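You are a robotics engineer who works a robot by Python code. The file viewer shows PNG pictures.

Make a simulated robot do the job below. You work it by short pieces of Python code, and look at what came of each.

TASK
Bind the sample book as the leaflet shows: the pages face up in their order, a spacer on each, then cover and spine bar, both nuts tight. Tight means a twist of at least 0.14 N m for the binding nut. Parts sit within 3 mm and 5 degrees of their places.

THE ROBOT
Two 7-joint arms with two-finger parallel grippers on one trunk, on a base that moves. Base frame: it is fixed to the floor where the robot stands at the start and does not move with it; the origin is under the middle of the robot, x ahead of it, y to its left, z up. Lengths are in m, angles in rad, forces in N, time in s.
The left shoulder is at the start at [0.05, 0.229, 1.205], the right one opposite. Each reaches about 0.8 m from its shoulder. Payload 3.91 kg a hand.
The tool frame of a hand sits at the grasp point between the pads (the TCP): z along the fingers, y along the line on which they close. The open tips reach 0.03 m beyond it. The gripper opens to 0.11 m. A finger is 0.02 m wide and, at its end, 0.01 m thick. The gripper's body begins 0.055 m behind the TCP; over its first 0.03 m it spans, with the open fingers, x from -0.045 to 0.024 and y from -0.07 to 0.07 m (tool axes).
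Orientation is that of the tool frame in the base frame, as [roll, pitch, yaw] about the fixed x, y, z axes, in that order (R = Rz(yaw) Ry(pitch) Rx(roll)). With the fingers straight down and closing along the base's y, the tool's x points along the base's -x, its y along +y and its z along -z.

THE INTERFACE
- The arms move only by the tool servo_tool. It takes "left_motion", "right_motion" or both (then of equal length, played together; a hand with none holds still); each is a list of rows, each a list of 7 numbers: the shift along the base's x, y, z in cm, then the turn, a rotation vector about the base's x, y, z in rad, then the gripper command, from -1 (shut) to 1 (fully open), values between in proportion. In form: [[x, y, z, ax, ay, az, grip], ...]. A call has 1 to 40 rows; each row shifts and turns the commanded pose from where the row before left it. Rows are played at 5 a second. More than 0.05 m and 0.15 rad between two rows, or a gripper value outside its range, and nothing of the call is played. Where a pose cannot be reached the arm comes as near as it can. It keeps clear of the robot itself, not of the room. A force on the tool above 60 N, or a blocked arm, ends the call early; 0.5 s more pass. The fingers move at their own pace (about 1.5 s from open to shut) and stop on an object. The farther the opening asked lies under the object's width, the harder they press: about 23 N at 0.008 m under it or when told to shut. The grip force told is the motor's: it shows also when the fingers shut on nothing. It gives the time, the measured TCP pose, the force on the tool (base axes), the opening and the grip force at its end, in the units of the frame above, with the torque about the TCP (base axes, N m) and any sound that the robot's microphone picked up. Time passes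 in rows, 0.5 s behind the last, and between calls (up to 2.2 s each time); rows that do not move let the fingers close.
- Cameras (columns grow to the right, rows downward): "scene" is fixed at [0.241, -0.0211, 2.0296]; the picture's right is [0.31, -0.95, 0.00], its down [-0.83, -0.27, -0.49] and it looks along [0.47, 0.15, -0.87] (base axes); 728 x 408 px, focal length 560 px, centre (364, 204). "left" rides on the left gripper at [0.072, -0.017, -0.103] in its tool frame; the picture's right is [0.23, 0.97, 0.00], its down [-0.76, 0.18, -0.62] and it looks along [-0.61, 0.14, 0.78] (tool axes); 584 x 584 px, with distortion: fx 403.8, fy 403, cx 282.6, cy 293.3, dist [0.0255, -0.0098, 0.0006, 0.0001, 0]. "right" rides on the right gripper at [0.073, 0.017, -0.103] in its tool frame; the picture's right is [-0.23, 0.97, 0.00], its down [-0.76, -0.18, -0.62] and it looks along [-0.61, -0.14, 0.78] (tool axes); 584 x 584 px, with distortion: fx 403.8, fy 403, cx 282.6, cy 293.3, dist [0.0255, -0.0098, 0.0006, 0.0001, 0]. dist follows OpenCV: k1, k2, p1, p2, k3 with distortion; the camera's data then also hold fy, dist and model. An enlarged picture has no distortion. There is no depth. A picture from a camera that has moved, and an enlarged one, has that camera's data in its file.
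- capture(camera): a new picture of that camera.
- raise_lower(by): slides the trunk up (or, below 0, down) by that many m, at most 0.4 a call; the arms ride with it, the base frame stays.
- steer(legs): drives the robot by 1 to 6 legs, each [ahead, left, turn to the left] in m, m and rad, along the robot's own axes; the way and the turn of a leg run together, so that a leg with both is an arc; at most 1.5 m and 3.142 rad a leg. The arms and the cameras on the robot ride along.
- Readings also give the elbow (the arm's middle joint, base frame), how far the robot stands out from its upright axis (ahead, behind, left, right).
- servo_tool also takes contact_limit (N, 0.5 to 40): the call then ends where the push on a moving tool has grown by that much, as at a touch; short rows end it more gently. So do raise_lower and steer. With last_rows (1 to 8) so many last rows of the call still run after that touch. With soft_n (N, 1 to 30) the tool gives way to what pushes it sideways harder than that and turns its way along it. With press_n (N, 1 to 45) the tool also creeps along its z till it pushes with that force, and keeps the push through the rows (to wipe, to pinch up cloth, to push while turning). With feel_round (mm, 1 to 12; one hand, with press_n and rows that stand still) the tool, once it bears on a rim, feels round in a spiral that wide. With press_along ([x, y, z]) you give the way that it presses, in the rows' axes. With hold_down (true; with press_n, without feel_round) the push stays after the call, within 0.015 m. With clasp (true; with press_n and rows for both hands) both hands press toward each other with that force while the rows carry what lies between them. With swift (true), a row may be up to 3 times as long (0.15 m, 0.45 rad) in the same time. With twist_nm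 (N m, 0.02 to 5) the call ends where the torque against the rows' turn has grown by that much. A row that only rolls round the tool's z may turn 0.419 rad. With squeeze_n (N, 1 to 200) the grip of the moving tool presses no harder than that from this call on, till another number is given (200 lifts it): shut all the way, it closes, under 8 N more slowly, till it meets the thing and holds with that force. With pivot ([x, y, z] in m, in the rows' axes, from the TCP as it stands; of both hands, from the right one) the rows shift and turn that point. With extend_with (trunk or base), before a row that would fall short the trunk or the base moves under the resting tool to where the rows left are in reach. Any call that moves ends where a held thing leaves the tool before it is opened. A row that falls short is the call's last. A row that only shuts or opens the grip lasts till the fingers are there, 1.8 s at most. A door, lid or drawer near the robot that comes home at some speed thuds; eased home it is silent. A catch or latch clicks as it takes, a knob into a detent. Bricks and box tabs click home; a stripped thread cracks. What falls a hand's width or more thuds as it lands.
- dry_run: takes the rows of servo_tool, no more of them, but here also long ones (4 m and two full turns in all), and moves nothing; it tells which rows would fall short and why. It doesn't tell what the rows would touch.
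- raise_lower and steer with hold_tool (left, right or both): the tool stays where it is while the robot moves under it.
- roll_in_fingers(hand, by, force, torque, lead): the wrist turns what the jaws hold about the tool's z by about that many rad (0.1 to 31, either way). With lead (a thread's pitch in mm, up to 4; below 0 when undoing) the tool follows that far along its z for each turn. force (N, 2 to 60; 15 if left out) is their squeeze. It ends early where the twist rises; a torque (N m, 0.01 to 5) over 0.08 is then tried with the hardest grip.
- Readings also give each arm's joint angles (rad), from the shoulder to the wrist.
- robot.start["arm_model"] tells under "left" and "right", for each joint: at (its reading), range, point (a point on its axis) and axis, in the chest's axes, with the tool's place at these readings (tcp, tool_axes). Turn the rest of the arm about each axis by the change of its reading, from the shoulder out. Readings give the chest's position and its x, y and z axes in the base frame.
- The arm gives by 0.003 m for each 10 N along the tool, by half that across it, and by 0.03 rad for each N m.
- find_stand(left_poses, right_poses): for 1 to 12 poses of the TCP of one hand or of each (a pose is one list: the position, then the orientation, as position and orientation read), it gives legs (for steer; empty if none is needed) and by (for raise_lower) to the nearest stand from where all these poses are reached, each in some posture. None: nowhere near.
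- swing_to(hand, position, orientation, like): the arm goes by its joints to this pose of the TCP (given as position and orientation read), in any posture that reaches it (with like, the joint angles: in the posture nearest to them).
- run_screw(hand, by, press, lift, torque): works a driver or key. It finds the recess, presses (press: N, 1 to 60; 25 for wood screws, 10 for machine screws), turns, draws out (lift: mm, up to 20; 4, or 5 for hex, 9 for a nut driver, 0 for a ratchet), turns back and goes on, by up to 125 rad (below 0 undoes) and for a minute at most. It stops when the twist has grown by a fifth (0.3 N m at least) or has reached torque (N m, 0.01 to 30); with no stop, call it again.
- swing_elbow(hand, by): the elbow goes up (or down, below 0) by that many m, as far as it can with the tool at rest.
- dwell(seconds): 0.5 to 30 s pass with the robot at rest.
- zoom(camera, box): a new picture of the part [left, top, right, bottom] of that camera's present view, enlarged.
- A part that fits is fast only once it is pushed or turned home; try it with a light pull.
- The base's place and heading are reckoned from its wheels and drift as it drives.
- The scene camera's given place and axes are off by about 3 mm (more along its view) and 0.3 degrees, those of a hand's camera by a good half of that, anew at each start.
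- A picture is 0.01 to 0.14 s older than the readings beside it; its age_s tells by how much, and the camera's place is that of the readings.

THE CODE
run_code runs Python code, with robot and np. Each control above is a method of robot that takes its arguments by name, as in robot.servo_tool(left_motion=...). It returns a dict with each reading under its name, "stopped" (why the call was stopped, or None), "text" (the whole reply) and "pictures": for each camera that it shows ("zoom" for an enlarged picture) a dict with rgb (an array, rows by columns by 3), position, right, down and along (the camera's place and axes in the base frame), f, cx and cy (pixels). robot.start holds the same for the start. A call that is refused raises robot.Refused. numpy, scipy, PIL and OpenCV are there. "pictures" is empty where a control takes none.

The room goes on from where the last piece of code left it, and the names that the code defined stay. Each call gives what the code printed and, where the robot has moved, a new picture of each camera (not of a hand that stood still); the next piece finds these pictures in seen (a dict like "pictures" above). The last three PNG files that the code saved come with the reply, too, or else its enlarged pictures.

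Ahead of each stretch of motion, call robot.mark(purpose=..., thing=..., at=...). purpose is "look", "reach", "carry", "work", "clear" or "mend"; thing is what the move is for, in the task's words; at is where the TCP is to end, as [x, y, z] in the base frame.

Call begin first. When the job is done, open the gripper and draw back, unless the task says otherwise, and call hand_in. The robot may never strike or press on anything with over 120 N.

Request:
begin()

```text
The code runs in /workdir/runs/start0.
time: 0.0
left_position: [0.3711, 0.1876, 1.1048]
left_orientation: [-3.142, 0.001, -3.142]
left_wrist_force: [-0.7, 0.4, -0.2]
left_moment: [-0.04, -0.03, 0.01]
left_gripper_width: 0.11
left_grip_force: 0.1
left_joint angles: [1.422, 0.836, -1.077, 2.108, -1.457, 1.951, -1.871]
left_elbow: [0.2706, 0.4463, 1.1808]
right_position: [0.4231, -0.5079, 1.1499]
right_orientation: [-3.14, 0.0, -3.14]
right_wrist_force: [-0.5, -0.4, 0.1]
right_moment: [0.01, 0.01, 0.01]
right_gripper_width: 0.11
right_grip_force: 0.0
right_joint angles: [1.99, -0.094, 1.662, 1.447, 1.152, 1.576, 1.805]
right_elbow: [0.3377, -0.2193, 1.332]
trunk travel left (down, up): [-0.425, 0.078]
robot x, y, heading: [-0.0022, 0.001, 0.002]
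stands out: [0.467, 0.295, 0.516, 0.577]
chest position: [0.0004, 0.0004, 1.2046]
chest axes: [[1.0, 0.0, 0.0], [0.0, 1.0, 0.0], [0.0, 0.0, 1.0]]
at 0 s; pictures: scene, right, left
```

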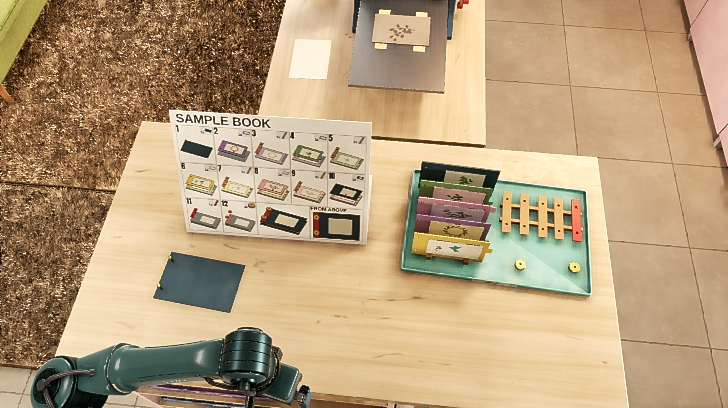

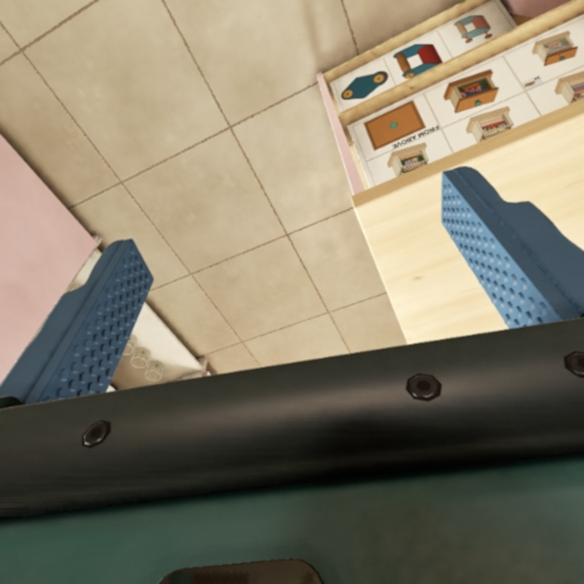

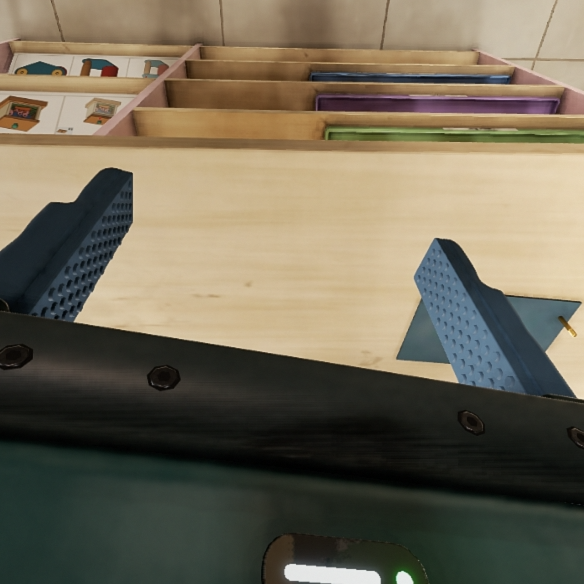

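```python
from PIL import Image
import cv2
print(robot.start.keys())
print(robot.start['text'])
print(robot.start['arm_model'])
def zz(cam, box, name):
    r = robot.zoom(camera=cam, box=box)
    p = r['pictures']['zoom']
    Image.fromarray(p['rgb']).save(name)
    print(name, p['rgb'].shape, {k:v for k,v in p.items() if k!='rgb'})
    return p
z1=zz('scene',[165,105,375,250],'z1.png')
z2=zz('scene',[395,150,600,300],'z2.png')
z3=zz('scene',[140,240,260,320],'z3.png')
```

```text
dict_keys(['stopped', 'text', 'time', 'left_position', 'left_orientation', 'left_wrist_force', 'left_moment', 'left_gripper_width', 'left_grip_force', 'left_joint angles', 'left_elbow', 'right_position', 'right_orientation', 'right_wrist_force', 'right_moment', 'right_gripper_width', 'right_grip_force', 'right_joint angles', 'right_elbow', 'trunk travel left (down, up)', 'robot x, y, heading', 'stands out', 'chest position', 'chest axes', 'pictures', 'arm_model'])
time: 0.0
left_position: [0.3711, 0.1876, 1.1048]
left_orientation: [-3.142, 0.001, -3.142]
left_wrist_force: [-0.7, 0.4, -0.2]
left_moment: [-0.04, -0.03, 0.01]
left_gripper_width: 0.11
left_grip_force: 0.1
left_joint angles: [1.422, 0.836, -1.077, 2.108, -1.457, 1.951, -1.871]
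left_elbow: [0.2706, 0.4463, 1.1808]
right_position: [0.4231, -0.5079, 1.1499]
right_orientation: [-3.14, 0.0, -3.14]
right_wrist_force: [-0.5, -0.4, 0.1]
right_moment: [0.01, 0.01, 0.01]
right_gripper_width: 0.11
right_grip_force: 0.0
right_joint angles: [1.99, -0.094, 1.662, 1.447, 1.152, 1.576, 1.805]
right_elbow: [0.3377, -0.2193, 1.332]
trunk travel left (down, up): [-0.425, 0.078]
robot x, y, heading: [-0.0022, 0.001, 0.002]
stands out: [0.467, 0.295, 0.516, 0.577]
chest position: [0.0004, 0.0004, 1.2046]
chest axes: [[1.0, 0.0, 0.0], [0.0, 1.0, 0.0], [0.0, 0.0, 1.0]]
{'left': {'at': [1.42175, 0.83531, -1.07687, 2.10749, -1.45752, 1.95058, -1.87187], 'range': [[-1.15192, 2.96706], [-0.40143, 2.56563], [-2.56563, 2.56563], [0.03491, 2.51327], [-2.86234, 2.86234], [-2.00713, 2.00713], [-3.00197, 3.00197]], 'point': [[0.05, 0.1646, 0.0], [0.05, 0.229, 0.0], [0.1117, 0.298, -0.0093], [0.27, 0.447, -0.0235], [0.3152, 0.3686, 0.0142], [0.3716, 0.1877, 0.0898], [0.3715, 0.1877, 0.0348]], 'axis': [[0.0, -1.0, 0.0], [0.1485, 0.0, 0.9889], [-0.6636, -0.7415, 0.0996], [0.2169, -0.3181, -0.9229], [-0.2761, 0.8868, -0.3706], [0.9549, 0.2971, -0.0004], [0.0005, 0.0, 1.0]], 'slides': [False, False, False, False, False, False, False], 'tcp': [0.3715, 0.1877, -0.1002], 'tool_axes': [[-1.0, -0.0005, 0.0005], [-0.0005, 1.0, 0.0], [-0.0005, 0.0, -1.0]]}, 'right': {'at': [1.98968, -0.0946, 1.6612, 1.4474, 1.15174, 1.57603, 1.80484], 'range': [[-1.15192, 2.96706], [-0.40143, 2.56563], [-2.56563, 2.56563], [0.03491, 2.51327], [-2.86234, 2.86234], [-2.00713, 2.00713], [-3.00197, 3.00197]], 'point': [[0.05, -0.1646, 0.0], [0.05, -0.229, 0.0], [0.1346, -0.2202, 0.0377], [0.3344, -0.2196, 0.1246], [0.3746, -0.3086, 0.1334], [0.4222, -0.507, 0.1346], [0.4223, -0.507, 0.0796]], 'axis': [[0.0,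 -1.0, 0.0], [0.4067, 0.0, -0.9136], [0.9095, 0.0944, 0.4049], [0.3973, 0.0898, -0.9133], [0.2336, -0.9723, 0.006], [0.9723, 0.2336, 0.0004], [0.0006, -0.0006, -1.0]], 'slides': [False, False, False, False, False, False, False], 'tcp': [0.4223, -0.5071, -0.0554], 'tool_axes': [[-1.0, -0.0017, -0.0006], [-0.0017, 1.0, -0.0006], [0.0006, -0.0006, -1.0]]}}
z1.png (408, 728, 3) {'position': array([ 0.241 , -0.0211,  2.0296]), 'right': array([ 0.3087, -0.9512,  0.    ]), 'down': array([-0.8279, -0.2687, -0.4923]), 'along': array([ 0.4683,  0.152 , -0.8704]), 'f': 1577.1, 'cx': 628.5, 'cy': 278.6, 'age_s': 0.09}
z2.png (408, 728, 3) {'position': array([ 0.241 , -0.0211,  2.0296]), 'right': array([ 0.3087, -0.9512,  0.    ]), 'down': array([-0.8279, -0.2687, -0.4923]), 'along': array([ 0.4683,  0.152 , -0.8704]), 'f': 1524.5, 'cx': 0.9, 'cy': 146.9, 'age_s': 0.09}
z3.png (408, 728, 3) {'position': array([ 0.241 , -0.0211,  2.0296]), 'right': array([ 0.3087, -0.9512,  0.    ]), 'down': array([-0.8279, -0.2687, -0.4923]), 'along': array([ 0.4683,  0.152 , -0.8704]), 'f': 2858.5, 'cx': 1200.4, 'cy': -183.6, 'age_s': 0.09}
at 0 s; pictures: z1.png, z2.png, z3.png
```

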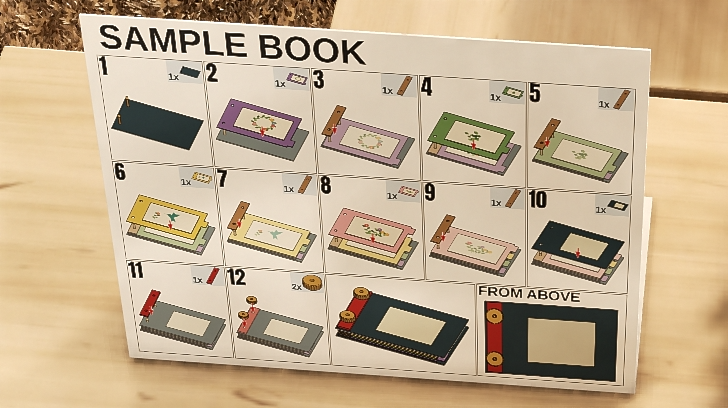

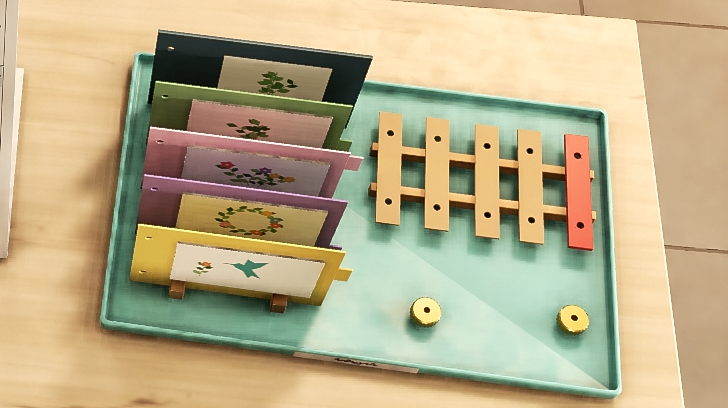

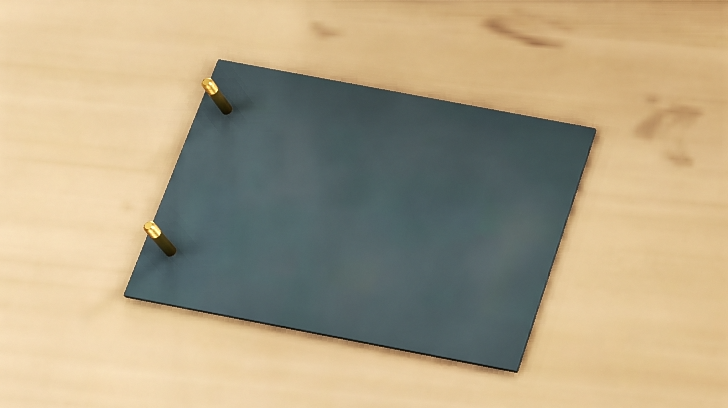

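```python
z1=zz('scene',[172,122,294,190],'z1.png')
z2=zz('scene',[255,125,377,193],'z2.png')
z3=zz('scene',[178,160,300,240],'z3.png')
```

```text
z1.png (408, 728, 3) {'position': array([ 0.241 , -0.0211,  2.0296]), 'right': array([ 0.3087, -0.9512,  0.    ]), 'down': array([-0.8279, -0.2687, -0.4923]), 'along': array([ 0.4683,  0.152 , -0.8704]), 'f': 3344.5, 'cx': 1145.7, 'cy': 490.4, 'age_s': 0.09}
z2.png (408, 728, 3) {'position': array([ 0.241 , -0.0211,  2.0296]), 'right': array([ 0.3087, -0.9512,  0.    ]), 'down': array([-0.8279, -0.2687, -0.4923]), 'along': array([ 0.4683,  0.152 , -0.8704]), 'f': 3344.5, 'cx': 650.4, 'cy': 472.5, 'age_s': 0.09}
z3.png (408, 728, 3) {'position': array([ 0.241 , -0.0211,  2.0296]), 'right': array([ 0.3087, -0.9512,  0.    ]), 'down': array([-0.8279, -0.2687, -0.4923]), 'along': array([ 0.4683,  0.152 , -0.8704]), 'f': 2858.5, 'cx': 1001.5, 'cy': 224.4, 'age_s': 0.09}
at 0 s; pictures: z1.png, z2.png, z3.png
```

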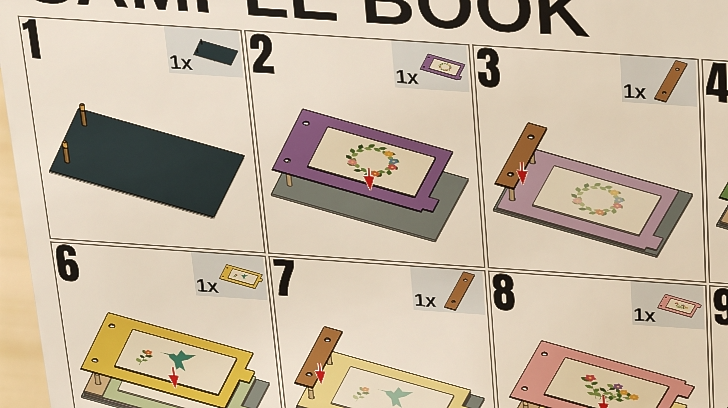

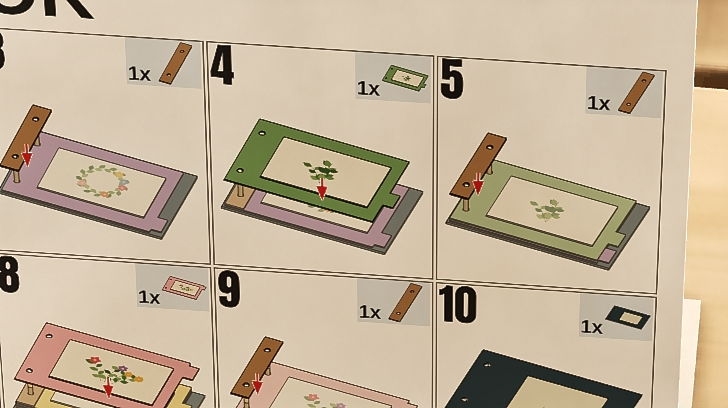

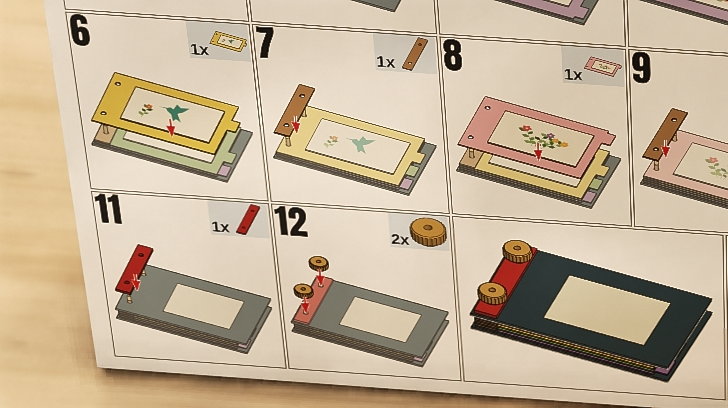

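```python
z1=zz('scene',[250,165,372,245],'z1.png')
z2=zz('scene',[400,155,510,270],'z2.png')
z3=zz('scene',[490,183,598,285],'z3.png')
```

```text
z1.png (408, 728, 3) {'position': array([ 0.241 , -0.0211,  2.0296]), 'right': array([ 0.3087, -0.9512,  0.    ]), 'down': array([-0.8279, -0.2687, -0.4923]), 'along': array([ 0.4683,  0.152 , -0.8704]), 'f': 2858.5, 'cx': 634.3, 'cy': 198.9, 'age_s': 0.09}
z2.png (408, 728, 3) {'position': array([ 0.241 , -0.0211,  2.0296]), 'right': array([ 0.3087, -0.9512,  0.    ]), 'down': array([-0.8279, -0.2687, -0.4923]), 'along': array([ 0.4683,  0.152 , -0.8704]), 'f': 1988.5, 'cx': 41.1, 'cy': 173.8, 'age_s': 0.09}
z3.png (408, 728, 3) {'position': array([ 0.241 , -0.0211,  2.0296]), 'right': array([ 0.3087, -0.9512,  0.    ]), 'down': array([-0.8279, -0.2687, -0.4923]), 'along': array([ 0.4683,  0.152 , -0.8704]), 'f': 2241.9, 'cx': -356.0, 'cy': 84.0, 'age_s': 0.09}
at 0 s; pictures: z1.png, z2.png, z3.png
```

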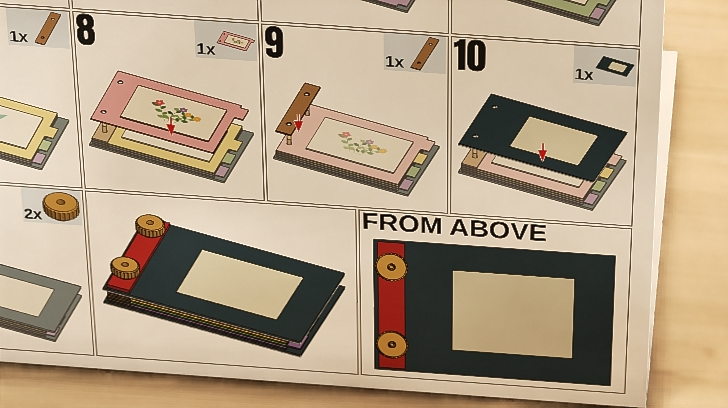

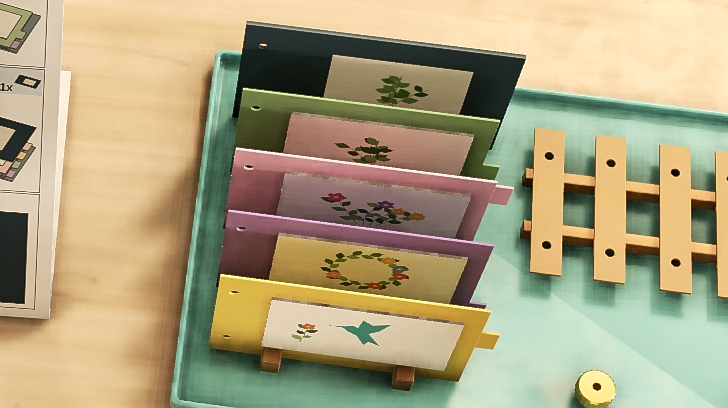

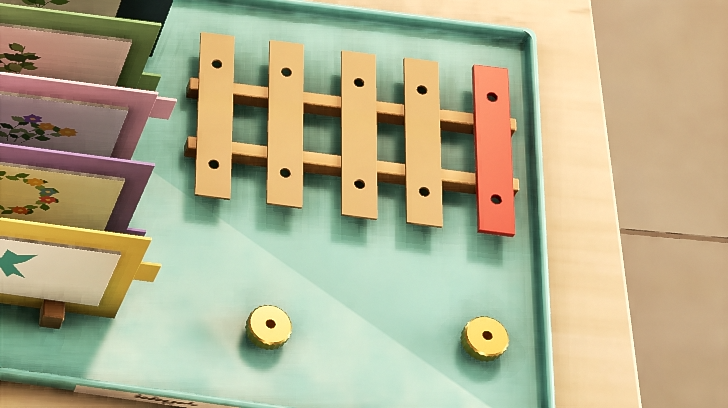

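```python
zl=zz('left',[384,240,584,440],'z1.png')
zs=zz('scene',[140,245,261,313],'z2.png')
zl2=zz('left',[484,270,584,370],'z3.png')
print({k:v for k,v in robot.start['pictures']['left'].items() if k!='rgb'})
print({k:v for k,v in robot.start['pictures']['right'].items() if k!='rgb'})
print({k:v for k,v in robot.start['pictures']['scene'].items() if k!='rgb'})
```

```text
z1.png (584, 584, 3) {'position': array([0.2989, 0.1703, 1.2082]), 'right': array([-2.264e-01,  9.740e-01,  2.000e-04]), 'down': array([0.7621, 0.177 , 0.6228]), 'along': array([ 0.6066,  0.1411, -0.7824]), 'f': 1182.0, 'cx': -291.9, 'cy': 155.9, 'age_s': 0.077}
z2.png (408, 728, 3) {'position': array([ 0.241 , -0.0211,  2.0296]), 'right': array([ 0.3087, -0.9512,  0.    ]), 'down': array([-0.8279, -0.2687, -0.4923]), 'along': array([ 0.4683,  0.152 , -0.8704]), 'f': 3362.9, 'cx': 1345.0, 'cy': -246.0, 'age_s': 0.09}
z3.png (584, 584, 3) {'position': array([0.2989, 0.1703, 1.2082]), 'right': array([-2.264e-01,  9.740e-01,  2.000e-04]), 'down': array([0.7621, 0.177 , 0.6228]), 'along': array([ 0.6066,  0.1411, -0.7824]), 'f': 2369.9, 'cx': -1170.0, 'cy': 136.4, 'age_s': 0.077}
{'position': array([0.2989, 0.1703, 1.2082]), 'right': array([-2.264e-01,  9.740e-01,  2.000e-04]), 'down': array([0.7621, 0.177 , 0.6228]), 'along': array([ 0.6066,  0.1411, -0.7824]), 'f': 403.8, 'cx': 282.6, 'cy': 293.3, 'fy': 403.0, 'dist': array([ 0.0255, -0.0098,  0.0006,  0.0001,  0.    ]), 'model': 'radial', 'age_s': 0.077}
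{'position': array([ 0.3499, -0.4898,  1.2524]), 'right': array([ 2.261e-01,  9.741e-01, -2.000e-04]), 'down': array([ 0.761 , -0.1765,  0.6242]), 'along': array([ 0.6081, -0.1413, -0.7812]), 'f': 403.8, 'cx': 282.6, 'cy': 293.3, 'fy': 403.0, 'dist': array([ 0.0255, -0.0098,  0.0006,  0.0001,  0.    ]), 'model': 'radial', 'age_s': 0.068}
{'position': array([ 0.241 , -0.0211,  2.0296]), 'right': array([ 0.3087, -0.9512,  0.    ]), 'down': array([-0.8279, -0.2687, -0.4923]), 'along': array([ 0.4683,  0.152 , -0.8704]), 'f': 560.5, 'cx': 364.0, 'cy': 204.0, 'age_s': 0.09}
at 0 s; pictures: z1.png, z2.png, z3.png
```

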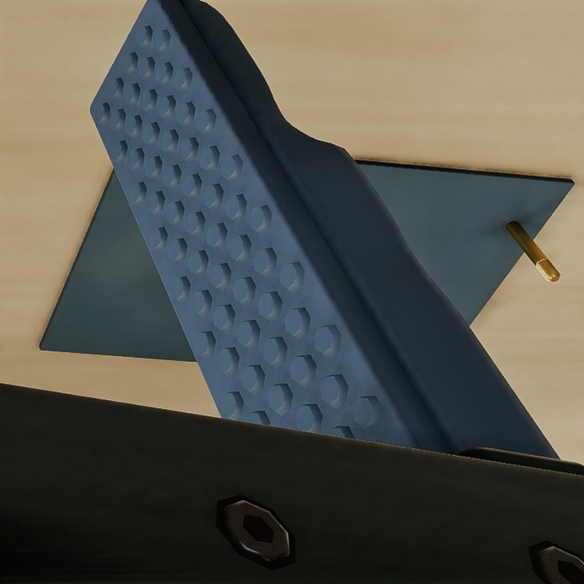

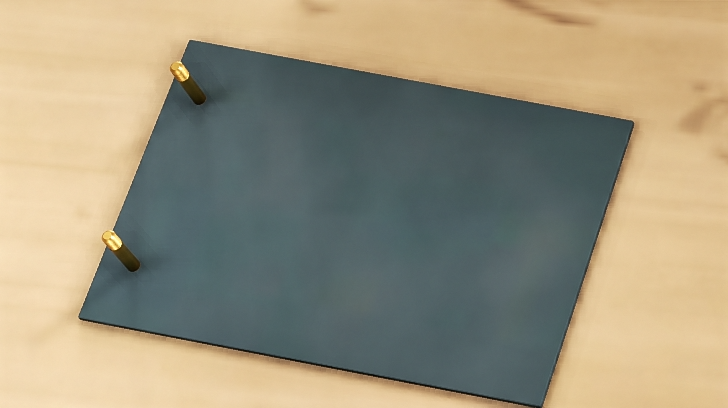

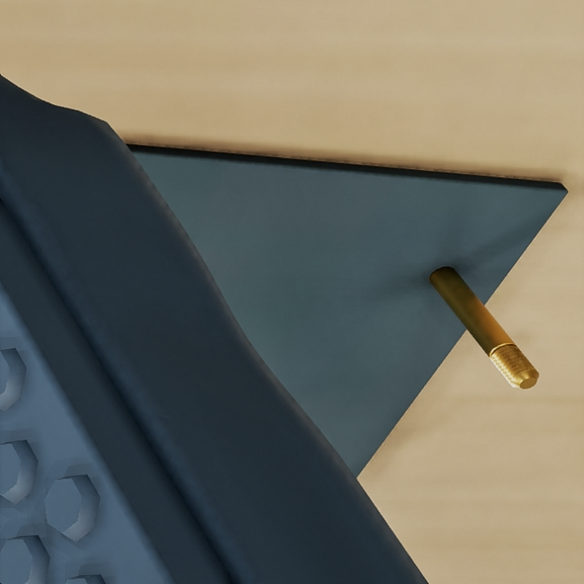

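```python
from scipy.spatial.transform import Rotation as Rot
np.set_printoptions(precision=4, suppress=True, linewidth=150)
def ray(p,u,v):
    if 'dist' in p and p['dist'] is not None:
        K=np.array([[p['f'],0,p['cx']],[0,p.get('fy',p['f']),p['cy']],[0,0,1]])
        x,y=cv2.undistortPoints(np.array([[[u,v]]],float),K,np.array(p['dist']))[0,0]
    else:
        x=(u-p['cx'])/p['f']; y=(v-p['cy'])/p['f']
    d=np.array(p['along'])+x*np.array(p['right'])+y*np.array(p['down'])
    return np.array(p['position']), d/np.linalg.norm(d)
def onz(p,u,v,z):
    o,d=ray(p,u,v); return o+d*(z-o[2])/d[2]
def onplane(p,u,v,p0,n):
    o,d=ray(p,u,v); return o+d*np.dot(p0-o,n)/np.dot(d,n)
def tri(*obs):
    A=np.zeros((3,3));b=np.zeros(3);R=[]
    for p,u,v in obs:
        o,d=ray(p,u,v);M=np.eye(3)-np.outer(d,d);A+=M;b+=M@o;R.append((o,M))
    X=np.linalg.solve(A,b)
    return X,[round(float(np.linalg.norm(M@(X-o)))*1000,2) for o,M in R]
def proj(p,X):
    X=np.atleast_2d(X)-np.array(p['position'])
    x=X@np.array(p['right']);y=X@np.array(p['down']);z=X@np.array(p['along'])
    x=x/z;y=y/z
    if 'dist' in p and p['dist'] is not None:
        k1,k2,p1,p2,k3=p['dist'];r2=x*x+y*y;s=1+k1*r2+k2*r2*r2
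        x,y=x*s+2*p1*x*y+p2*(r2+2*x*x), y*s+p1*(r2+2*y*y)+2*p2*x*y
    return np.c_[p['cx']+p['f']*x,p['cy']+p.get('fy',p['f'])*y]
print('corner near-left',tri((zl2,567,191),(zs,79,317)))
print('corner far-right',tri((zl,40,349),(zs,634,122)))
print('post base',tri((zl2,442,275),(zs,133,266)))
print('post top',tri((zl2,529,380),(zs,108,236)))
za=zz('scene',[400,220,521,288],'z1.png')
zb=zz('scene',[400,155,521,223],'z2.png')
zc=zz('scene',[480,183,601,251],'z3.png')
```

```text
corner near-left (array([0.499 , 0.5434, 0.8741]), [0.99, 0.99])
corner far-right (array([0.6322, 0.3882, 0.8692]), [3.02, 3.02])
post base (array([0.5225, 0.5344, 0.8739]), [1.05, 1.05])
post top (array([0.5228, 0.535 , 0.902 ]), [1.39, 1.39])
z1.png (408, 728, 3) {'position': array([ 0.241 , -0.0211,  2.0296]), 'right': array([ 0.3087, -0.9512,  0.    ]), 'down': array([-0.8279, -0.2687, -0.4923]), 'along': array([ 0.4683,  0.152 , -0.8704]), 'f': 3362.9, 'cx': -215.0, 'cy': -96.0, 'age_s': 0.09}
z2.png (408, 728, 3) {'position': array([ 0.241 , -0.0211,  2.0296]), 'right': array([ 0.3087, -0.9512,  0.    ]), 'down': array([-0.8279, -0.2687, -0.4923]), 'along': array([ 0.4683,  0.152 , -0.8704]), 'f': 3362.9, 'cx': -215.0, 'cy': 294.0, 'age_s': 0.09}
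z3.png (408, 728, 3) {'position': array([ 0.241 , -0.0211,  2.0296]), 'right': array([ 0.3087, -0.9512,  0.    ]), 'down': array([-0.8279, -0.2687, -0.4923]), 'along': array([ 0.4683,  0.152 , -0.8704]), 'f': 3362.9, 'cx': -695.0, 'cy': 126.0, 'age_s': 0.09}
at 0 s; pictures: z1.png, z2.png, z3.png
```

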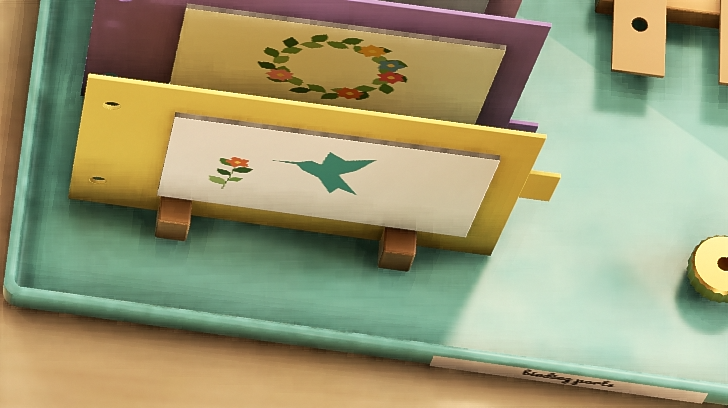

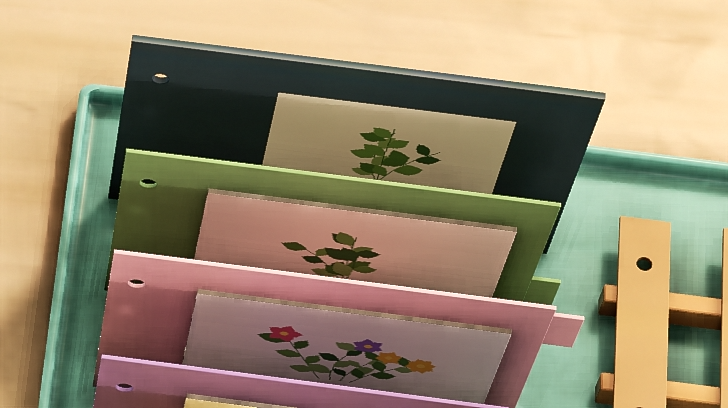

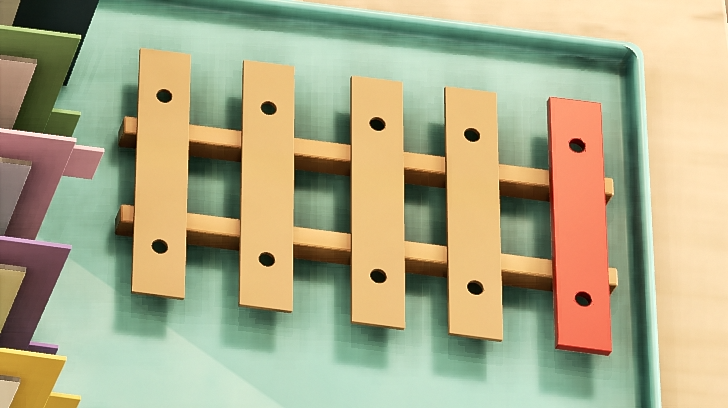

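```python
S0=robot.start['pictures']['scene']
for z in (0.873,):
    C=[onz(zs,u,v,z) for u,v in [(189,40),(634,122),(542,406),(79,317)]]
    for i in range(4):
        d=C[(i+1)%4]-C[i]; print(C[i],np.linalg.norm(d),np.degrees(np.arctan2(d[1],d[0])))
    p1=onz(zs,133,266,z);p2=onz(zs,199,99,z);print(p1,p2,np.linalg.norm(p1-p2))
    print(onz(zs,108,236,.902),onz(zs,176,67,.902))
print('spacers')
for z in (0.885,0.895):
  for a,b in [((164,96),(160,246)),((268,108),(267,259)),((377,124),(379,276)),((472,135),(475,287)),((577,145),(583,299))]:
    A=onz(zc,*a,z);B=onz(zc,*b,z);d=A-B;print(z,A,B,np.linalg.norm(d),np.degrees(np.arctan2(d[1],d[0])))
C=[onz(zc,u,v,.89) for u,v in [(140,48),(191,53),(185,298),(132,292)]]
for i in range(4):
    d=C[(i+1)%4]-C[i]; print(C[i],np.linalg.norm(d),np.degrees(np.arctan2(d[1],d[0])))
print('yellow bottom',onz(za,69,197,.878),onz(za,490,255,.878))
for z in (0.97,0.98,0.99,1.0):
    print(z,'yellow top',onz(za,88,74,z),onz(za,546,135,z),np.linalg.norm(onz(za,88,74,z)-onz(za,546,135,z)))
print('nuts',onz(S0,520,264,.885),onz(S0,575,267,.885))
print('tray',[onz(S0,u,v,.88) for u,v in [(402,268),(591,295),(587,191),(414,170)]])
print('leaflet',[onz(S0,u,v,.87) for u,v in [(186,233),(366,246),(372,175)]])
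print('table',[onz(S0,u,v,.87) for u,v in [(140,121),(598,157),(626,400),(57,355),(140,385),(400,404)]])
```

```text
[0.6109 0.5572 0.873 ] 0.17449138312568394 -83.07081698684794
[0.632 0.384 0.873] 0.11148209413257856 -173.0714197122528
[0.5213 0.3705 0.873 ] 0.17424576427843894 96.9756787461545
[0.5001 0.5435 0.873 ] 0.11162376296453239 7.054685221007543
[0.5236 0.5342 0.873 ] [0.5904 0.5423 0.873 ] 0.06723155810296626
[0.5239 0.5342 0.902 ] [0.5904 0.5421 0.902 ]
spacers
0.885 [ 0.9739 -0.1382  0.885 ] [ 0.9077 -0.1493  0.885 ] 0.06712212944489158 9.515041163070755
0.885 [ 0.9811 -0.178   0.885 ] [ 0.9148 -0.1893  0.885 ] 0.06726796327234305 9.634033089762388
0.885 [ 0.9871 -0.2198  0.885 ] [ 0.9208 -0.2312  0.885 ] 0.06733089954052932 9.70353645145121
0.885 [ 0.9936 -0.2559  0.885 ] [ 0.9274 -0.2667  0.885 ] 0.06716549566823037 9.246713613357555
0.885 [ 1.0018 -0.2955  0.885 ] [ 0.9349 -0.3065  0.885 ] 0.0677873043679835 9.327562380062263
0.895 [ 0.9675 -0.1371  0.895 ] [ 0.9019 -0.1481  0.895 ] 0.0665357051093604 9.515041163070759
0.895 [ 0.9747 -0.1766  0.895 ] [ 0.9089 -0.1878  0.895 ] 0.06668026483382887 9.634033089762383
0.895 [ 0.9806 -0.2181  0.895 ] [ 0.9148 -0.2293  0.895 ] 0.06674265124819552 9.703536451451226
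0.895 [ 0.9871 -0.2538  0.895 ] [ 0.9214 -0.2645  0.895 ] 0.06657869245603175 9.246713613357535
0.895 [ 0.9951 -0.2931  0.895 ] [ 0.9288 -0.304   0.895 ] 0.06719506861428798 9.327562380062302
[ 0.9895 -0.1245  0.89  ] 0.01995541741473994 -78.62204124299744
[ 0.9934 -0.1441  0.89  ] 0.10904909326931739 -170.59217807749928
[ 0.8858 -0.1619  0.89  ] 0.019910397144307795 100.65819275543379
[ 0.8821 -0.1423  0.89  ] 0.1087975324607643 9.427815441664805
yellow bottom [0.7734 0.0398 0.878 ] [ 0.799  -0.1154  0.878 ]
0.97 yellow top [0.7786 0.0413 0.97  ] [ 0.805  -0.1168  0.97  ] 0.1603169509454852
0.98 yellow top [0.7736 0.0407 0.98  ] [ 0.7997 -0.1159  0.98  ] 0.15880395593844965
0.99 yellow top [0.7685 0.0401 0.99  ] [ 0.7943 -0.115   0.99  ] 0.15729096093141412
1.0 yellow top [0.7634 0.0395 1.    ] [ 0.789  -0.1141  1.    ] 0.15577796592437856
nuts [ 0.8183 -0.1966  0.885 ] [ 0.8486 -0.3132  0.885 ]
tray [array([0.7307, 0.0494, 0.88  ]), array([ 0.7961, -0.356 ,  0.88  ]), array([ 1.0578, -0.3158,  0.88  ]), array([0.9878, 0.093 , 0.88  ])]
leaflet [array([0.6648, 0.5487, 0.87  ]), array([0.7616, 0.1431, 0.87  ]), array([0.9485, 0.188 , 0.87  ])]
table [array([0.9208, 0.8105, 0.87  ]), array([ 1.1733, -0.3324,  0.87  ]), array([ 0.6004, -0.4511,  0.87  ]), array([0.3291, 0.6733, 0.87  ]), array([0.3284, 0.4806, 0.87  ]), array([ 0.4546, -0.0266,  0.87  ])]
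at 0 s; pictures: none, as the robot has not moved
```

```python
AM=robot.start['arm_model']
def fk(side,q,full=False):
    m=AM[side];R=np.eye(3);t=np.zeros(3);P=[];Ax=[]
    for i in range(7):
        p=np.array(m['point'][i]);a=np.array(m['axis'][i]);a=a/np.linalg.norm(a)
        P.append(R@p+t);Ax.append(R@a)
        Ri=Rot.from_rotvec(a*(q[i]-m['at'][i])).as_matrix()
        t=R@(p-Ri@p)+t;R=R@Ri
    T=np.array(m['tool_axes']).T
    x=R@np.array(m['tcp'])+t
    return (x,R@T,np.array(P),np.array(Ax)) if full else (x,R@T)
for s in ('left','right'):
    print(s,np.round(fk(s,np.zeros(7),True)[2],4),np.round(fk(s,np.zeros(7),True)[3],3),fk(s,np.zeros(7)))
L0=robot.start['pictures']['left'];R0=robot.start['pictures']['right']
print('edge',onz(L0,0,145,.87),onz(L0,300,147,.87),onz(L0,583,153,.87))
print('foot',onz(L0,200,46,0),onz(L0,480,51,0))
print('corner',onz(R0,355,207,.87),onz(R0,405,343,.87),onz(R0,583,112,.87),'foot',onz(R0,318,75,0))
g=zz('scene',[200,320,330,408],'z1.png')
g2=zz('scene',[20,300,330,408],'z2.png')
```

```text
left [[ 0.05    0.1646  0.    ]
 [ 0.05    0.229   0.    ]
 [ 0.05    0.229  -0.093 ]
 [ 0.07    0.229  -0.31  ]
 [ 0.05    0.229  -0.4059]
 [ 0.05    0.2289 -0.61  ]
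 [ 0.05    0.229  -0.665 ]] [[ 0. -1.  0.]
 [ 1.  0. -0.]
 [-0.  0.  1.]
 [ 0. -1.  0.]
 [ 0.  0.  1.]
 [-0. -1.  0.]
 [ 0. -0.  1.]] (array([ 0.0501,  0.229 , -0.8   ]), array([[-1.    ,  0.0001, -0.    ],
       [ 0.0001,  1.    ,  0.0001],
       [ 0.    ,  0.0001, -1.    ]]))
right [[ 0.05   -0.1646  0.    ]
 [ 0.05   -0.229   0.    ]
 [ 0.05   -0.229  -0.093 ]
 [ 0.0701 -0.2291 -0.31  ]
 [ 0.05   -0.229  -0.406 ]
 [ 0.05   -0.229  -0.61  ]
 [ 0.05   -0.229  -0.665 ]] [[ 0. -1.  0.]
 [-1.  0.  0.]
 [-0. -0. -1.]
 [ 0. -1.  0.]
 [-0. -0. -1.]
 [ 0. -1.  0.]
 [-0. -0. -1.]] (array([ 0.05  , -0.2291, -0.8   ]), array([[-1.    , -0.0001, -0.    ],
       [-0.0001,  1.    , -0.0001],
       [ 0.    , -0.0001, -1.    ]]))
edge [ 0.4616 -0.0299  0.87  ] [0.4066 0.2102 0.87  ] [0.3592 0.4404 0.87  ]
foot [ 0.4949 -0.0006  0.    ] [0.3446 0.7013 0.    ]
corner [ 0.553  -0.4602  0.87  ] [ 0.7678 -0.4185  0.87  ] [ 0.5073 -0.2542  0.87  ] foot [ 0.5942 -0.4465  0.    ]
z1.png (408, 728, 3) {'position': array([ 0.241 , -0.0211,  2.0296]), 'right': array([ 0.3087, -0.9512,  0.    ]), 'down': array([-0.8279, -0.2687, -0.4923]), 'along': array([ 0.4683,  0.152 , -0.8704]), 'f': 2598.6, 'cx': 823.0, 'cy': -537.8, 'age_s': 0.09}
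z2.png (408, 728, 3) {'position': array([ 0.241 , -0.0211,  2.0296]), 'right': array([ 0.3087, -0.9512,  0.    ]), 'down': array([-0.8279, -0.2687, -0.4923]), 'along': array([ 0.4683,  0.152 , -0.8704]), 'f': 1316.2, 'cx': 807.8, 'cy': -71.1, 'age_s': 0.09}
at 0 s; pictures: z1.png, z2.png
```

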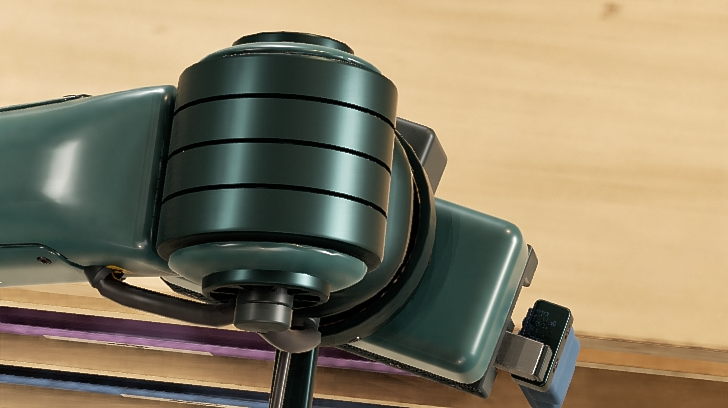

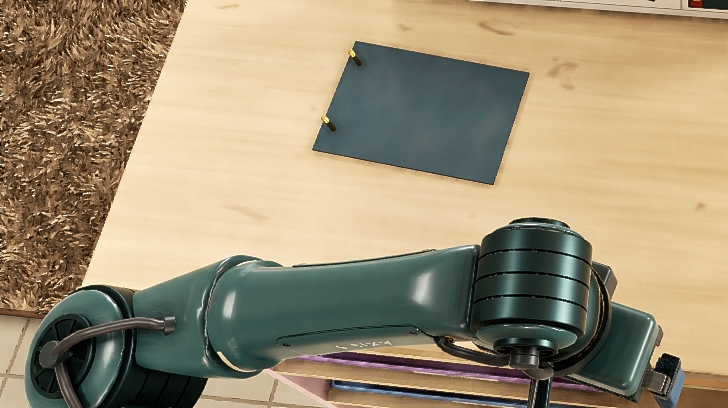

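```python
for z in (1.16,1.18,1.2):
    print(z,'body edge',onz(g,525,250,z)-[.3711,.1876,0],onz(g,485,385,z)-[.3711,.1876,0],'carrier',onz(g,572,312,z)-[.3711,.1876,0])
print('table edge',onz(g,728,355,.87), onz(g,0,290,.87))
TH=np.radians(12.3)
U=np.array([np.cos(TH),np.sin(TH),0]);V=np.array([-np.sin(TH),np.cos(TH),0]);Z=np.array([0,0,1.])
def uv(p): return np.array([p[0]*U[0]+p[1]*U[1],p[0]*V[0]+p[1]*V[1]]+list(p[2:]))
def hd(a): return np.array([np.cos(np.radians(a)),np.sin(np.radians(a)),0])
def frame(z,x):
    z=np.array(z,float);z/=np.linalg.norm(z);x=np.array(x,float);x=x-z*(x@z);x/=np.linalg.norm(x)
    return np.c_[x,np.cross(z,x),z]
def rpy(R): return list(Rot.from_matrix(R).as_euler('xyz'))
def Rof(o): return Rot.from_euler('xyz',o).as_matrix()
def ik(side,p,R,q0,it=80):
    q=np.array(q0,float);lim=np.array(AM[side]['range'])
    for k in range(it):
        x,Rc,P,Ax=fk(side,q,True)
        e=np.r_[p-x,0.3*Rot.from_matrix(R@Rc.T).as_rotvec()]
        if np.linalg.norm(e)<1e-4: break
        J=np.vstack([np.cross(Ax,x-P).T,0.3*Ax.T])
        dq=J.T@np.linalg.solve(J@J.T+1e-4*np.eye(6),e)
        dq*=min(1,0.3/np.abs(dq).max())
        q=np.clip(q+dq,lim[:,0]+.03,lim[:,1]-.03)
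    return q,np.linalg.norm(e)
# page top corners with page height .107
tops={'yellow':(za,(88,74),(546,135)),'cover':(zb,(132,38),(605,96)),'green':(zb,(126,150),(561,204)),'pink':(zb,(114,251),(556,309)),'purple':(zb,(102,356),None)}
for k,(p,a,b) in tops.items():
    for z in (.982,.987):
        A=onz(p,*a,z);B=onz(p,*b,z) if b else onz(za,551,25,z)
        d=A-B;print(k,z,A,B,round(np.linalg.norm(d),4),round(np.degrees(np.arctan2(d[1],d[0])),2),uv(B))
a=hd(9.4);t=hd(99.4)
poses=[]
Rp=frame(t,Z)
for P in ([.80,-.125,.965],[.975,-.115,.965]): poses.append(P+rpy(Rp))
Rv=frame(-Z,-a)
for P in ([.94,-.144,.92],[.968,-.30,.92],[.557,.538,.93]): poses.append(P+rpy(Rv))
poses.append([.575,.39,.93]+rpy(frame(hd(97)*.975-Z*.22,hd(7))))
print(robot.find_stand(right_poses=poses)['text'])
print(robot.find_stand(right_poses=poses[:2]+poses[-1:])['text'])
print(robot.find_stand(right_poses=poses[:4])['text'])
```

```text
1.16 body edge [ 0.025  -0.0555  1.16  ] [-0.0185 -0.0587  1.16  ] carrier [ 0.0113 -0.0772  1.16  ]
1.18 body edge [ 0.0215 -0.059   1.18  ] [-0.0211 -0.0621  1.18  ] carrier [ 0.0081 -0.0802  1.18  ]
1.2 body edge [ 0.0179 -0.0626  1.2   ] [-0.0236 -0.0656  1.2   ] carrier [ 0.0048 -0.0832  1.2   ]
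table edge [0.4335 0.0843 0.87  ] [0.3616 0.3939 0.87  ]
yellow 0.982 [0.7725 0.0406 0.982 ] [ 0.7986 -0.1158  0.982 ] 0.1585 99.46 [ 0.7556 -0.2832  0.982 ]
yellow 0.987 [0.77   0.0403 0.987 ] [ 0.7959 -0.1153  0.987 ] 0.1577 99.46 [ 0.7531 -0.2822  0.987 ]
cover 0.982 [0.9493 0.0724 0.982 ] [ 0.9785 -0.1009  0.982 ] 0.1757 99.54 [ 0.9345 -0.3071  0.982 ]
cover 0.987 [0.9459 0.0719 0.987 ] [ 0.9749 -0.1005  0.987 ] 0.1749 99.54 [ 0.9311 -0.3059  0.987 ]
green 0.982 [0.901  0.0616 0.982 ] [ 0.9274 -0.0948  0.982 ] 0.1586 99.6 [ 0.8859 -0.2902  0.982 ]
green 0.987 [0.8978 0.0612 0.987 ] [ 0.9242 -0.0944  0.987 ] 0.1579 99.6 [ 0.8828 -0.2891  0.987 ]
pink 0.982 [0.8582 0.0545 0.982 ] [ 0.8838 -0.1019  0.982 ] 0.1585 99.28 [ 0.8418 -0.2878  0.982 ]
pink 0.987 [0.8552 0.0542 0.987 ] [ 0.8807 -0.1015  0.987 ] 0.1577 99.28 [ 0.8389 -0.2868  0.987 ]
purple 0.982 [0.8153 0.0473 0.982 ] [ 0.8412 -0.1088  0.982 ] 0.1582 99.42 [ 0.7987 -0.2855  0.982 ]
purple 0.987 [0.8126 0.0469 0.987 ] [ 0.8383 -0.1084  0.987 ] 0.1574 99.42 [ 0.796  -0.2845  0.987 ]
solution.py:74: UserWarning: Gimbal lock detected. Setting third angle to zero since it is not possible to uniquely determine all angles.
legs: None
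by: None
legs: [[0.225, -0.3, 0.0], [0.0, 0.0, 1.571]]
by: -0.2
legs: [[0.225, -0.3, 0.0], [0.0, 0.0, 1.571]]
by: -0.1
at 0 s; pictures: scene
```

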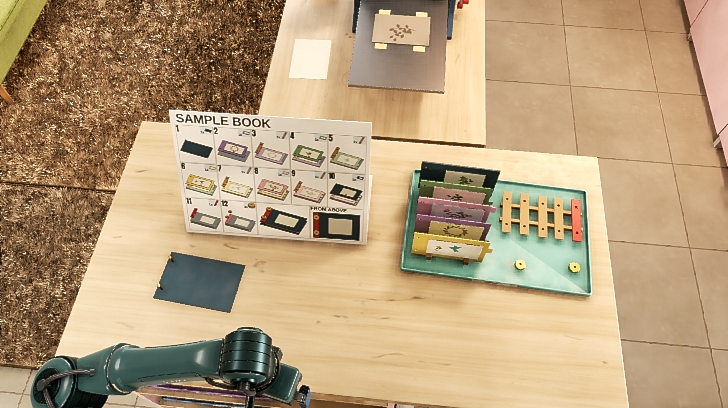

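```python
import warnings; warnings.filterwarnings('ignore')
def show_stand(name,**k):
    r=robot.find_stand(**k)
    legs=r.get('legs'); s=''
    if legs:
        x=y=h=0
        for a_,l_,t_ in legs:
            x+=a_*np.cos(h)-l_*np.sin(h);y+=a_*np.sin(h)+l_*np.cos(h);h+=t_
        s=f'uv {uv([x,y])} psi {np.degrees(h-TH):.0f}'
    print(name,legs,r.get('by'),s)
show_stand('purple',right_poses=[[.84,-.118,.965]+rpy(Rp)])
show_stand('green',right_poses=[[.927,-.105,.965]+rpy(Rp)])
show_stand('cover',right_poses=[poses[1]])
show_stand('sp1',right_poses=[poses[2]])
show_stand('bar',right_poses=[poses[3]])
show_stand('posts',right_poses=[poses[4]])
show_stand('place page',right_poses=[poses[5]])
show_stand('posts L',left_poses=[poses[4]])
show_stand('sp1 L',left_poses=[poses[2]])
show_stand('posts L + page R',left_poses=[poses[4]],right_poses=[poses[5]])
```

```text
purple [[0.225, -0.3, 0.0], [0.0, 0.0, 1.047]] 0.0 uv [ 0.1559 -0.341 ] psi 48
green [[0.225, -0.3, 0.0], [0.0, 0.0, 1.047]] -0.2 uv [ 0.1559 -0.341 ] psi 48
cover [[0.225, -0.3, 0.0], [0.0, 0.0, 1.047]] -0.2 uv [ 0.1559 -0.341 ] psi 48
sp1 [[0.225, -0.3, 0.0], [0.0, 0.0, 1.571]] -0.1 uv [ 0.1559 -0.341 ] psi 78
bar [[0.225, -0.3, 0.0], [0.0, 0.0, 1.047]] -0.1 uv [ 0.1559 -0.341 ] psi 48
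posts [[0.075, 0.375, 0.0], [0.0, 0.0, 0.524]] 0.0 uv [0.1532 0.3504] psi 18
place page [[0.15, 0.075, 0.0], [0.0, 0.0, 0.262]] -0.2 uv [0.1625 0.0413] psi 3
posts L [[0.15, 0.0, 0.0]] 0.0 uv [ 0.1466 -0.032 ] psi -12
sp1 L [[0.225, -0.3, 0.0], [0.0, 0.0, -1.047]] -0.1 uv [ 0.1559 -0.341 ] psi -72
posts L + page R [[0.15, 0.075, 0.0], [0.0, 0.0, 0.262]] -0.2 uv [0.1625 0.0413] psi 3
at 0 s; pictures: scene
```

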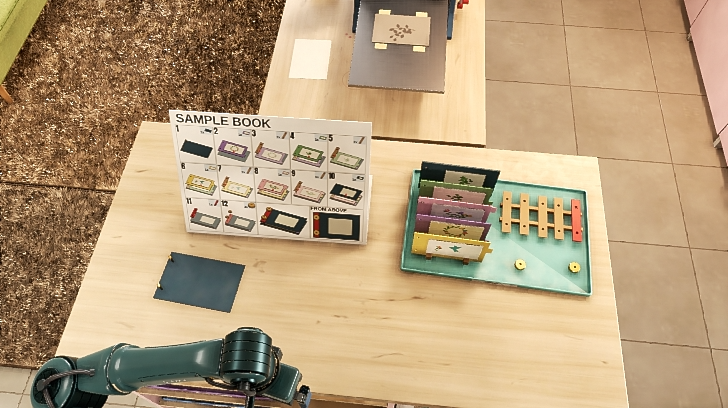

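```python
def Rz(a): return Rot.from_euler('z',a).as_matrix()
def xy(u,v,z=0): return U*u+V*v+Z*z
def tochest(p,R,stand):
    c,h=stand; return Rz(-h)@(np.array(p)-c),Rz(-h)@R
from scipy.optimize import least_squares
def ik_sw(side,p,R,sw,branch):
    sg=-1 if side=='right' else 1
    S=np.array([.05,.229*sg,0]);W=p-.19*R[:,2];d=np.linalg.norm(W-S);n=(W-S)/d
    if d>.608: return None
    up=Z-n*n[2];up/=np.linalg.norm(up);out=np.cross(n,up)*(-sg)
    a1,a2=.3107,.3007;x=(a1*a1-a2*a2+d*d)/(2*d);E=S+n*x+np.sqrt(a1*a1-x*x)*(up*np.cos(sw)+out*np.sin(sw))
    lim=np.array(AM[side]['range']);best=None
    rng=np.random.default_rng(0)
    for k in range(6):
        q0=rng.uniform(lim[:,0]*.6,lim[:,1]*.6);q0[3]=1.2;q0[5]=branch*1.2
        lo=lim[:,0].copy();hi=lim[:,1].copy()
        if branch>0: lo[5]=0
        else: hi[5]=0
        def f(q):
            x_,Rc,P,Ax=fk(side,q,True);return np.r_[x_-p,.3*Rot.from_matrix(R@Rc.T).as_rotvec(),.3*(P[3]-E)]
        s=least_squares(f,np.clip(q0,lo+.01,hi-.01),bounds=(lo,hi),max_nfev=40)
        if s.cost<1e-7: return s.x
    return None
A_=(xy(.152,-.27,1.14),TH+np.radians(55));B_=(xy(.152,.05,1.14),TH+np.radians(55))
Rplace=frame(hd(97)*np.cos(.21)-Z*np.sin(.21),hd(7))
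keys={'pick purple':([.84,-.118,.962],Rp,A_),'place page':([.603,.39,.93],Rplace,A_),
'sp x=+a':([.94,-.144,.92],frame(-Z,a),A_),'sp x=-a':([.94,-.144,.92],frame(-Z,-a),A_),
'put x=+a':([.557,.538,.93],frame(-Z,hd(7)),B_),'put x=-a':([.557,.538,.93],frame(-Z,-hd(7)),B_)}
import time;t0=time.time()
for k,(p,R,st) in keys.items():
    pc,Rc=tochest(p,R,st)
    for sw in (0,45,80):
        for br in (1,-1):
            q=ik_sw('right',pc,Rc,np.radians(sw),br)
            print(k,sw,br,None if q is None else np.round(q,2))
print(time.time()-t0)
```

```text
pick purple 0 1 None
pick purple 0 -1 [ 2.43  1.1   2.34  1.52 -1.79 -1.66  0.4 ]
pick purple 45 1 None
pick purple 45 -1 [ 0.83  1.82 -1.69  1.52 -2.41 -1.19  0.67]
pick purple 80 1 None
pick purple 80 -1 None
place page 0 1 None
place page 0 -1 None
place page 45 1 [ 1.65  0.35 -2.43  1.09  2.11  0.46 -1.56]
place page 45 -1 [ 1.65  0.35 -2.43  1.09 -1.04 -0.46  1.58]
place page 80 1 [ 1.36  0.51 -1.78  1.09  2.07  0.17 -2.07]
place page 80 -1 [ 1.36  0.51 -1.78  1.09 -1.07 -0.17  1.07]
sp x=+a 0 1 [-0.78  2.39 -0.6   1.23 -0.    0.88  0.09]
sp x=+a 0 -1 None
sp x=+a 45 1 [-0.49  1.98 -0.19  1.23 -0.92  1.09  0.58]
sp x=+a 45 -1 [-0.49  1.98 -0.19  1.24  2.22 -1.09 -2.57]
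sp x=+a 80 1 [ 2.35  1.5  -2.53  1.23 -1.46  1.42  0.71]
sp x=+a 80 -1 [ 2.35  1.5  -2.53  1.23  1.68 -1.42 -2.43]
sp x=-a 0 1 None
sp x=-a 0 -1 None
sp x=-a 45 1 [-0.49  1.98 -0.19  1.23 -0.92  1.09 -2.57]
sp x=-a 45 -1 [-0.49  1.98 -0.19  1.23  2.22 -1.09  0.58]
sp x=-a 80 1 [ 2.35  1.5  -2.52  1.23 -1.46  1.42 -2.43]
sp x=-a 80 -1 [ 2.35  1.5  -2.52  1.23  1.68 -1.42  0.71]
put x=+a 0 1 None
put x=+a 0 -1 None
put x=+a 45 1 [ 1.95  0.36 -2.43  1.15 -0.89  1.14  1.53]
put x=+a 45 -1 [ 1.95  0.36 -2.43  1.15  2.25 -1.14 -1.61]
put x=+a 80 1 [ 1.64  0.52 -1.77  1.15 -1.45  1.44  1.67]
put x=+a 80 -1 [ 1.64  0.52 -1.77  1.15  1.7  -1.44 -1.47]
put x=-a 0 1 None
put x=-a 0 -1 None
put x=-a 45 1 [ 1.95  0.36 -2.43  1.15 -0.89  1.14 -1.61]
put x=-a 45 -1 [ 1.95  0.36 -2.43  1.15  2.25 -1.14  1.53]
put x=-a 80 1 [ 1.64  0.52 -1.77  1.15 -1.45  1.44 -1.47]
put x=-a 80 -1 [ 1.64  0.52 -1.77  1.15  1.7  -1.44  1.67]
8.260770559310913
at 0 s; pictures: none, as the robot has not moved
```

```python
from scipy.spatial.transform import Slerp
def simpath(side,q,seq,n=25,verbose=True):
    lim=np.array(AM[side]['range']);q=np.array(q,float)
    for name,(p,R) in seq:
        x0,R0_=fk(side,q);sl=Slerp([0,1],Rot.from_matrix([R0_,R]));emax=0;zmin=9;marg=9;dq=0
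        for s in np.linspace(0,1,n)[1:]:
            q1,e=ik(side,x0+(p-x0)*s,sl(s).as_matrix(),q,30);dq=max(dq,np.abs(q1-q).max());q=q1;emax=max(emax,e)
            zmin=min(zmin,fk(side,q,True)[2][3][2]);marg=min(marg,np.min(np.r_[q-lim[:,0],lim[:,1]-q]))
        if verbose: print(f'{name:10s}',np.round(q,2),'err %.4f elbow dz min %.3f margin %.2f dq %.2f'%(emax,zmin,marg,dq))
    return q
PSI=np.radians(50)
A_=(xy(.156,-.27,1.14),TH+PSI);B_=(xy(.156,.05,1.14),TH+PSI)
pre=np.array([.8395,-.1086,1.07])-t*.10
pc,Rc=tochest(pre,Rp,A_);print(pc)
seq=[('pick',tochest([.84,-.118,.962],Rp,A_)),('lift',tochest([.84,-.118,1.09],Rp,A_)),
('mid',tochest(xy(.66,0,1.08),frame(hd(98),Z+hd(8)),A_)),('place',tochest([.603,.39,.93],Rplace,A_)),
('up',tochest(xy(.64,.1,1.06),frame(hd(97)-Z,hd(7)),A_)),
('sp',tochest([.94,-.144,1.0],frame(-Z,a),A_)),('spdown',tochest([.94,-.144,.92],frame(-Z,a),A_)),('spup',tochest([.85,-.144,1.06],frame(-Z,a),A_)),
('put',tochest([.557,.538,.93],frame(-Z,hd(7)),B_)),('putup',tochest([.557,.5,1.05],frame(-Z,hd(7)),B_)),('pre',tochest(pre+a*.088,Rp,A_))]
for sw in (45,60,75):
    q=ik_sw('right',pc,Rc,np.radians(sw),-1)
    if q is None: q=ik_sw('right',pc,Rc,np.radians(sw),1)
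    if q is None: print(sw,'none');continue
    for flip in (0,1):
        qq=q.copy()
        if flip: qq[4]-=np.sign(qq[4])*np.pi;qq[5]*=-1;qq[6]-=np.sign(qq[6])*np.pi
        print('sw',sw,np.round(qq,2));simpath('right',qq,seq)
```

```text
[ 0.3209 -0.561  -0.07  ]
45 none
60 none
75 none
at 0 s; pictures: none, as the robot has not moved
```

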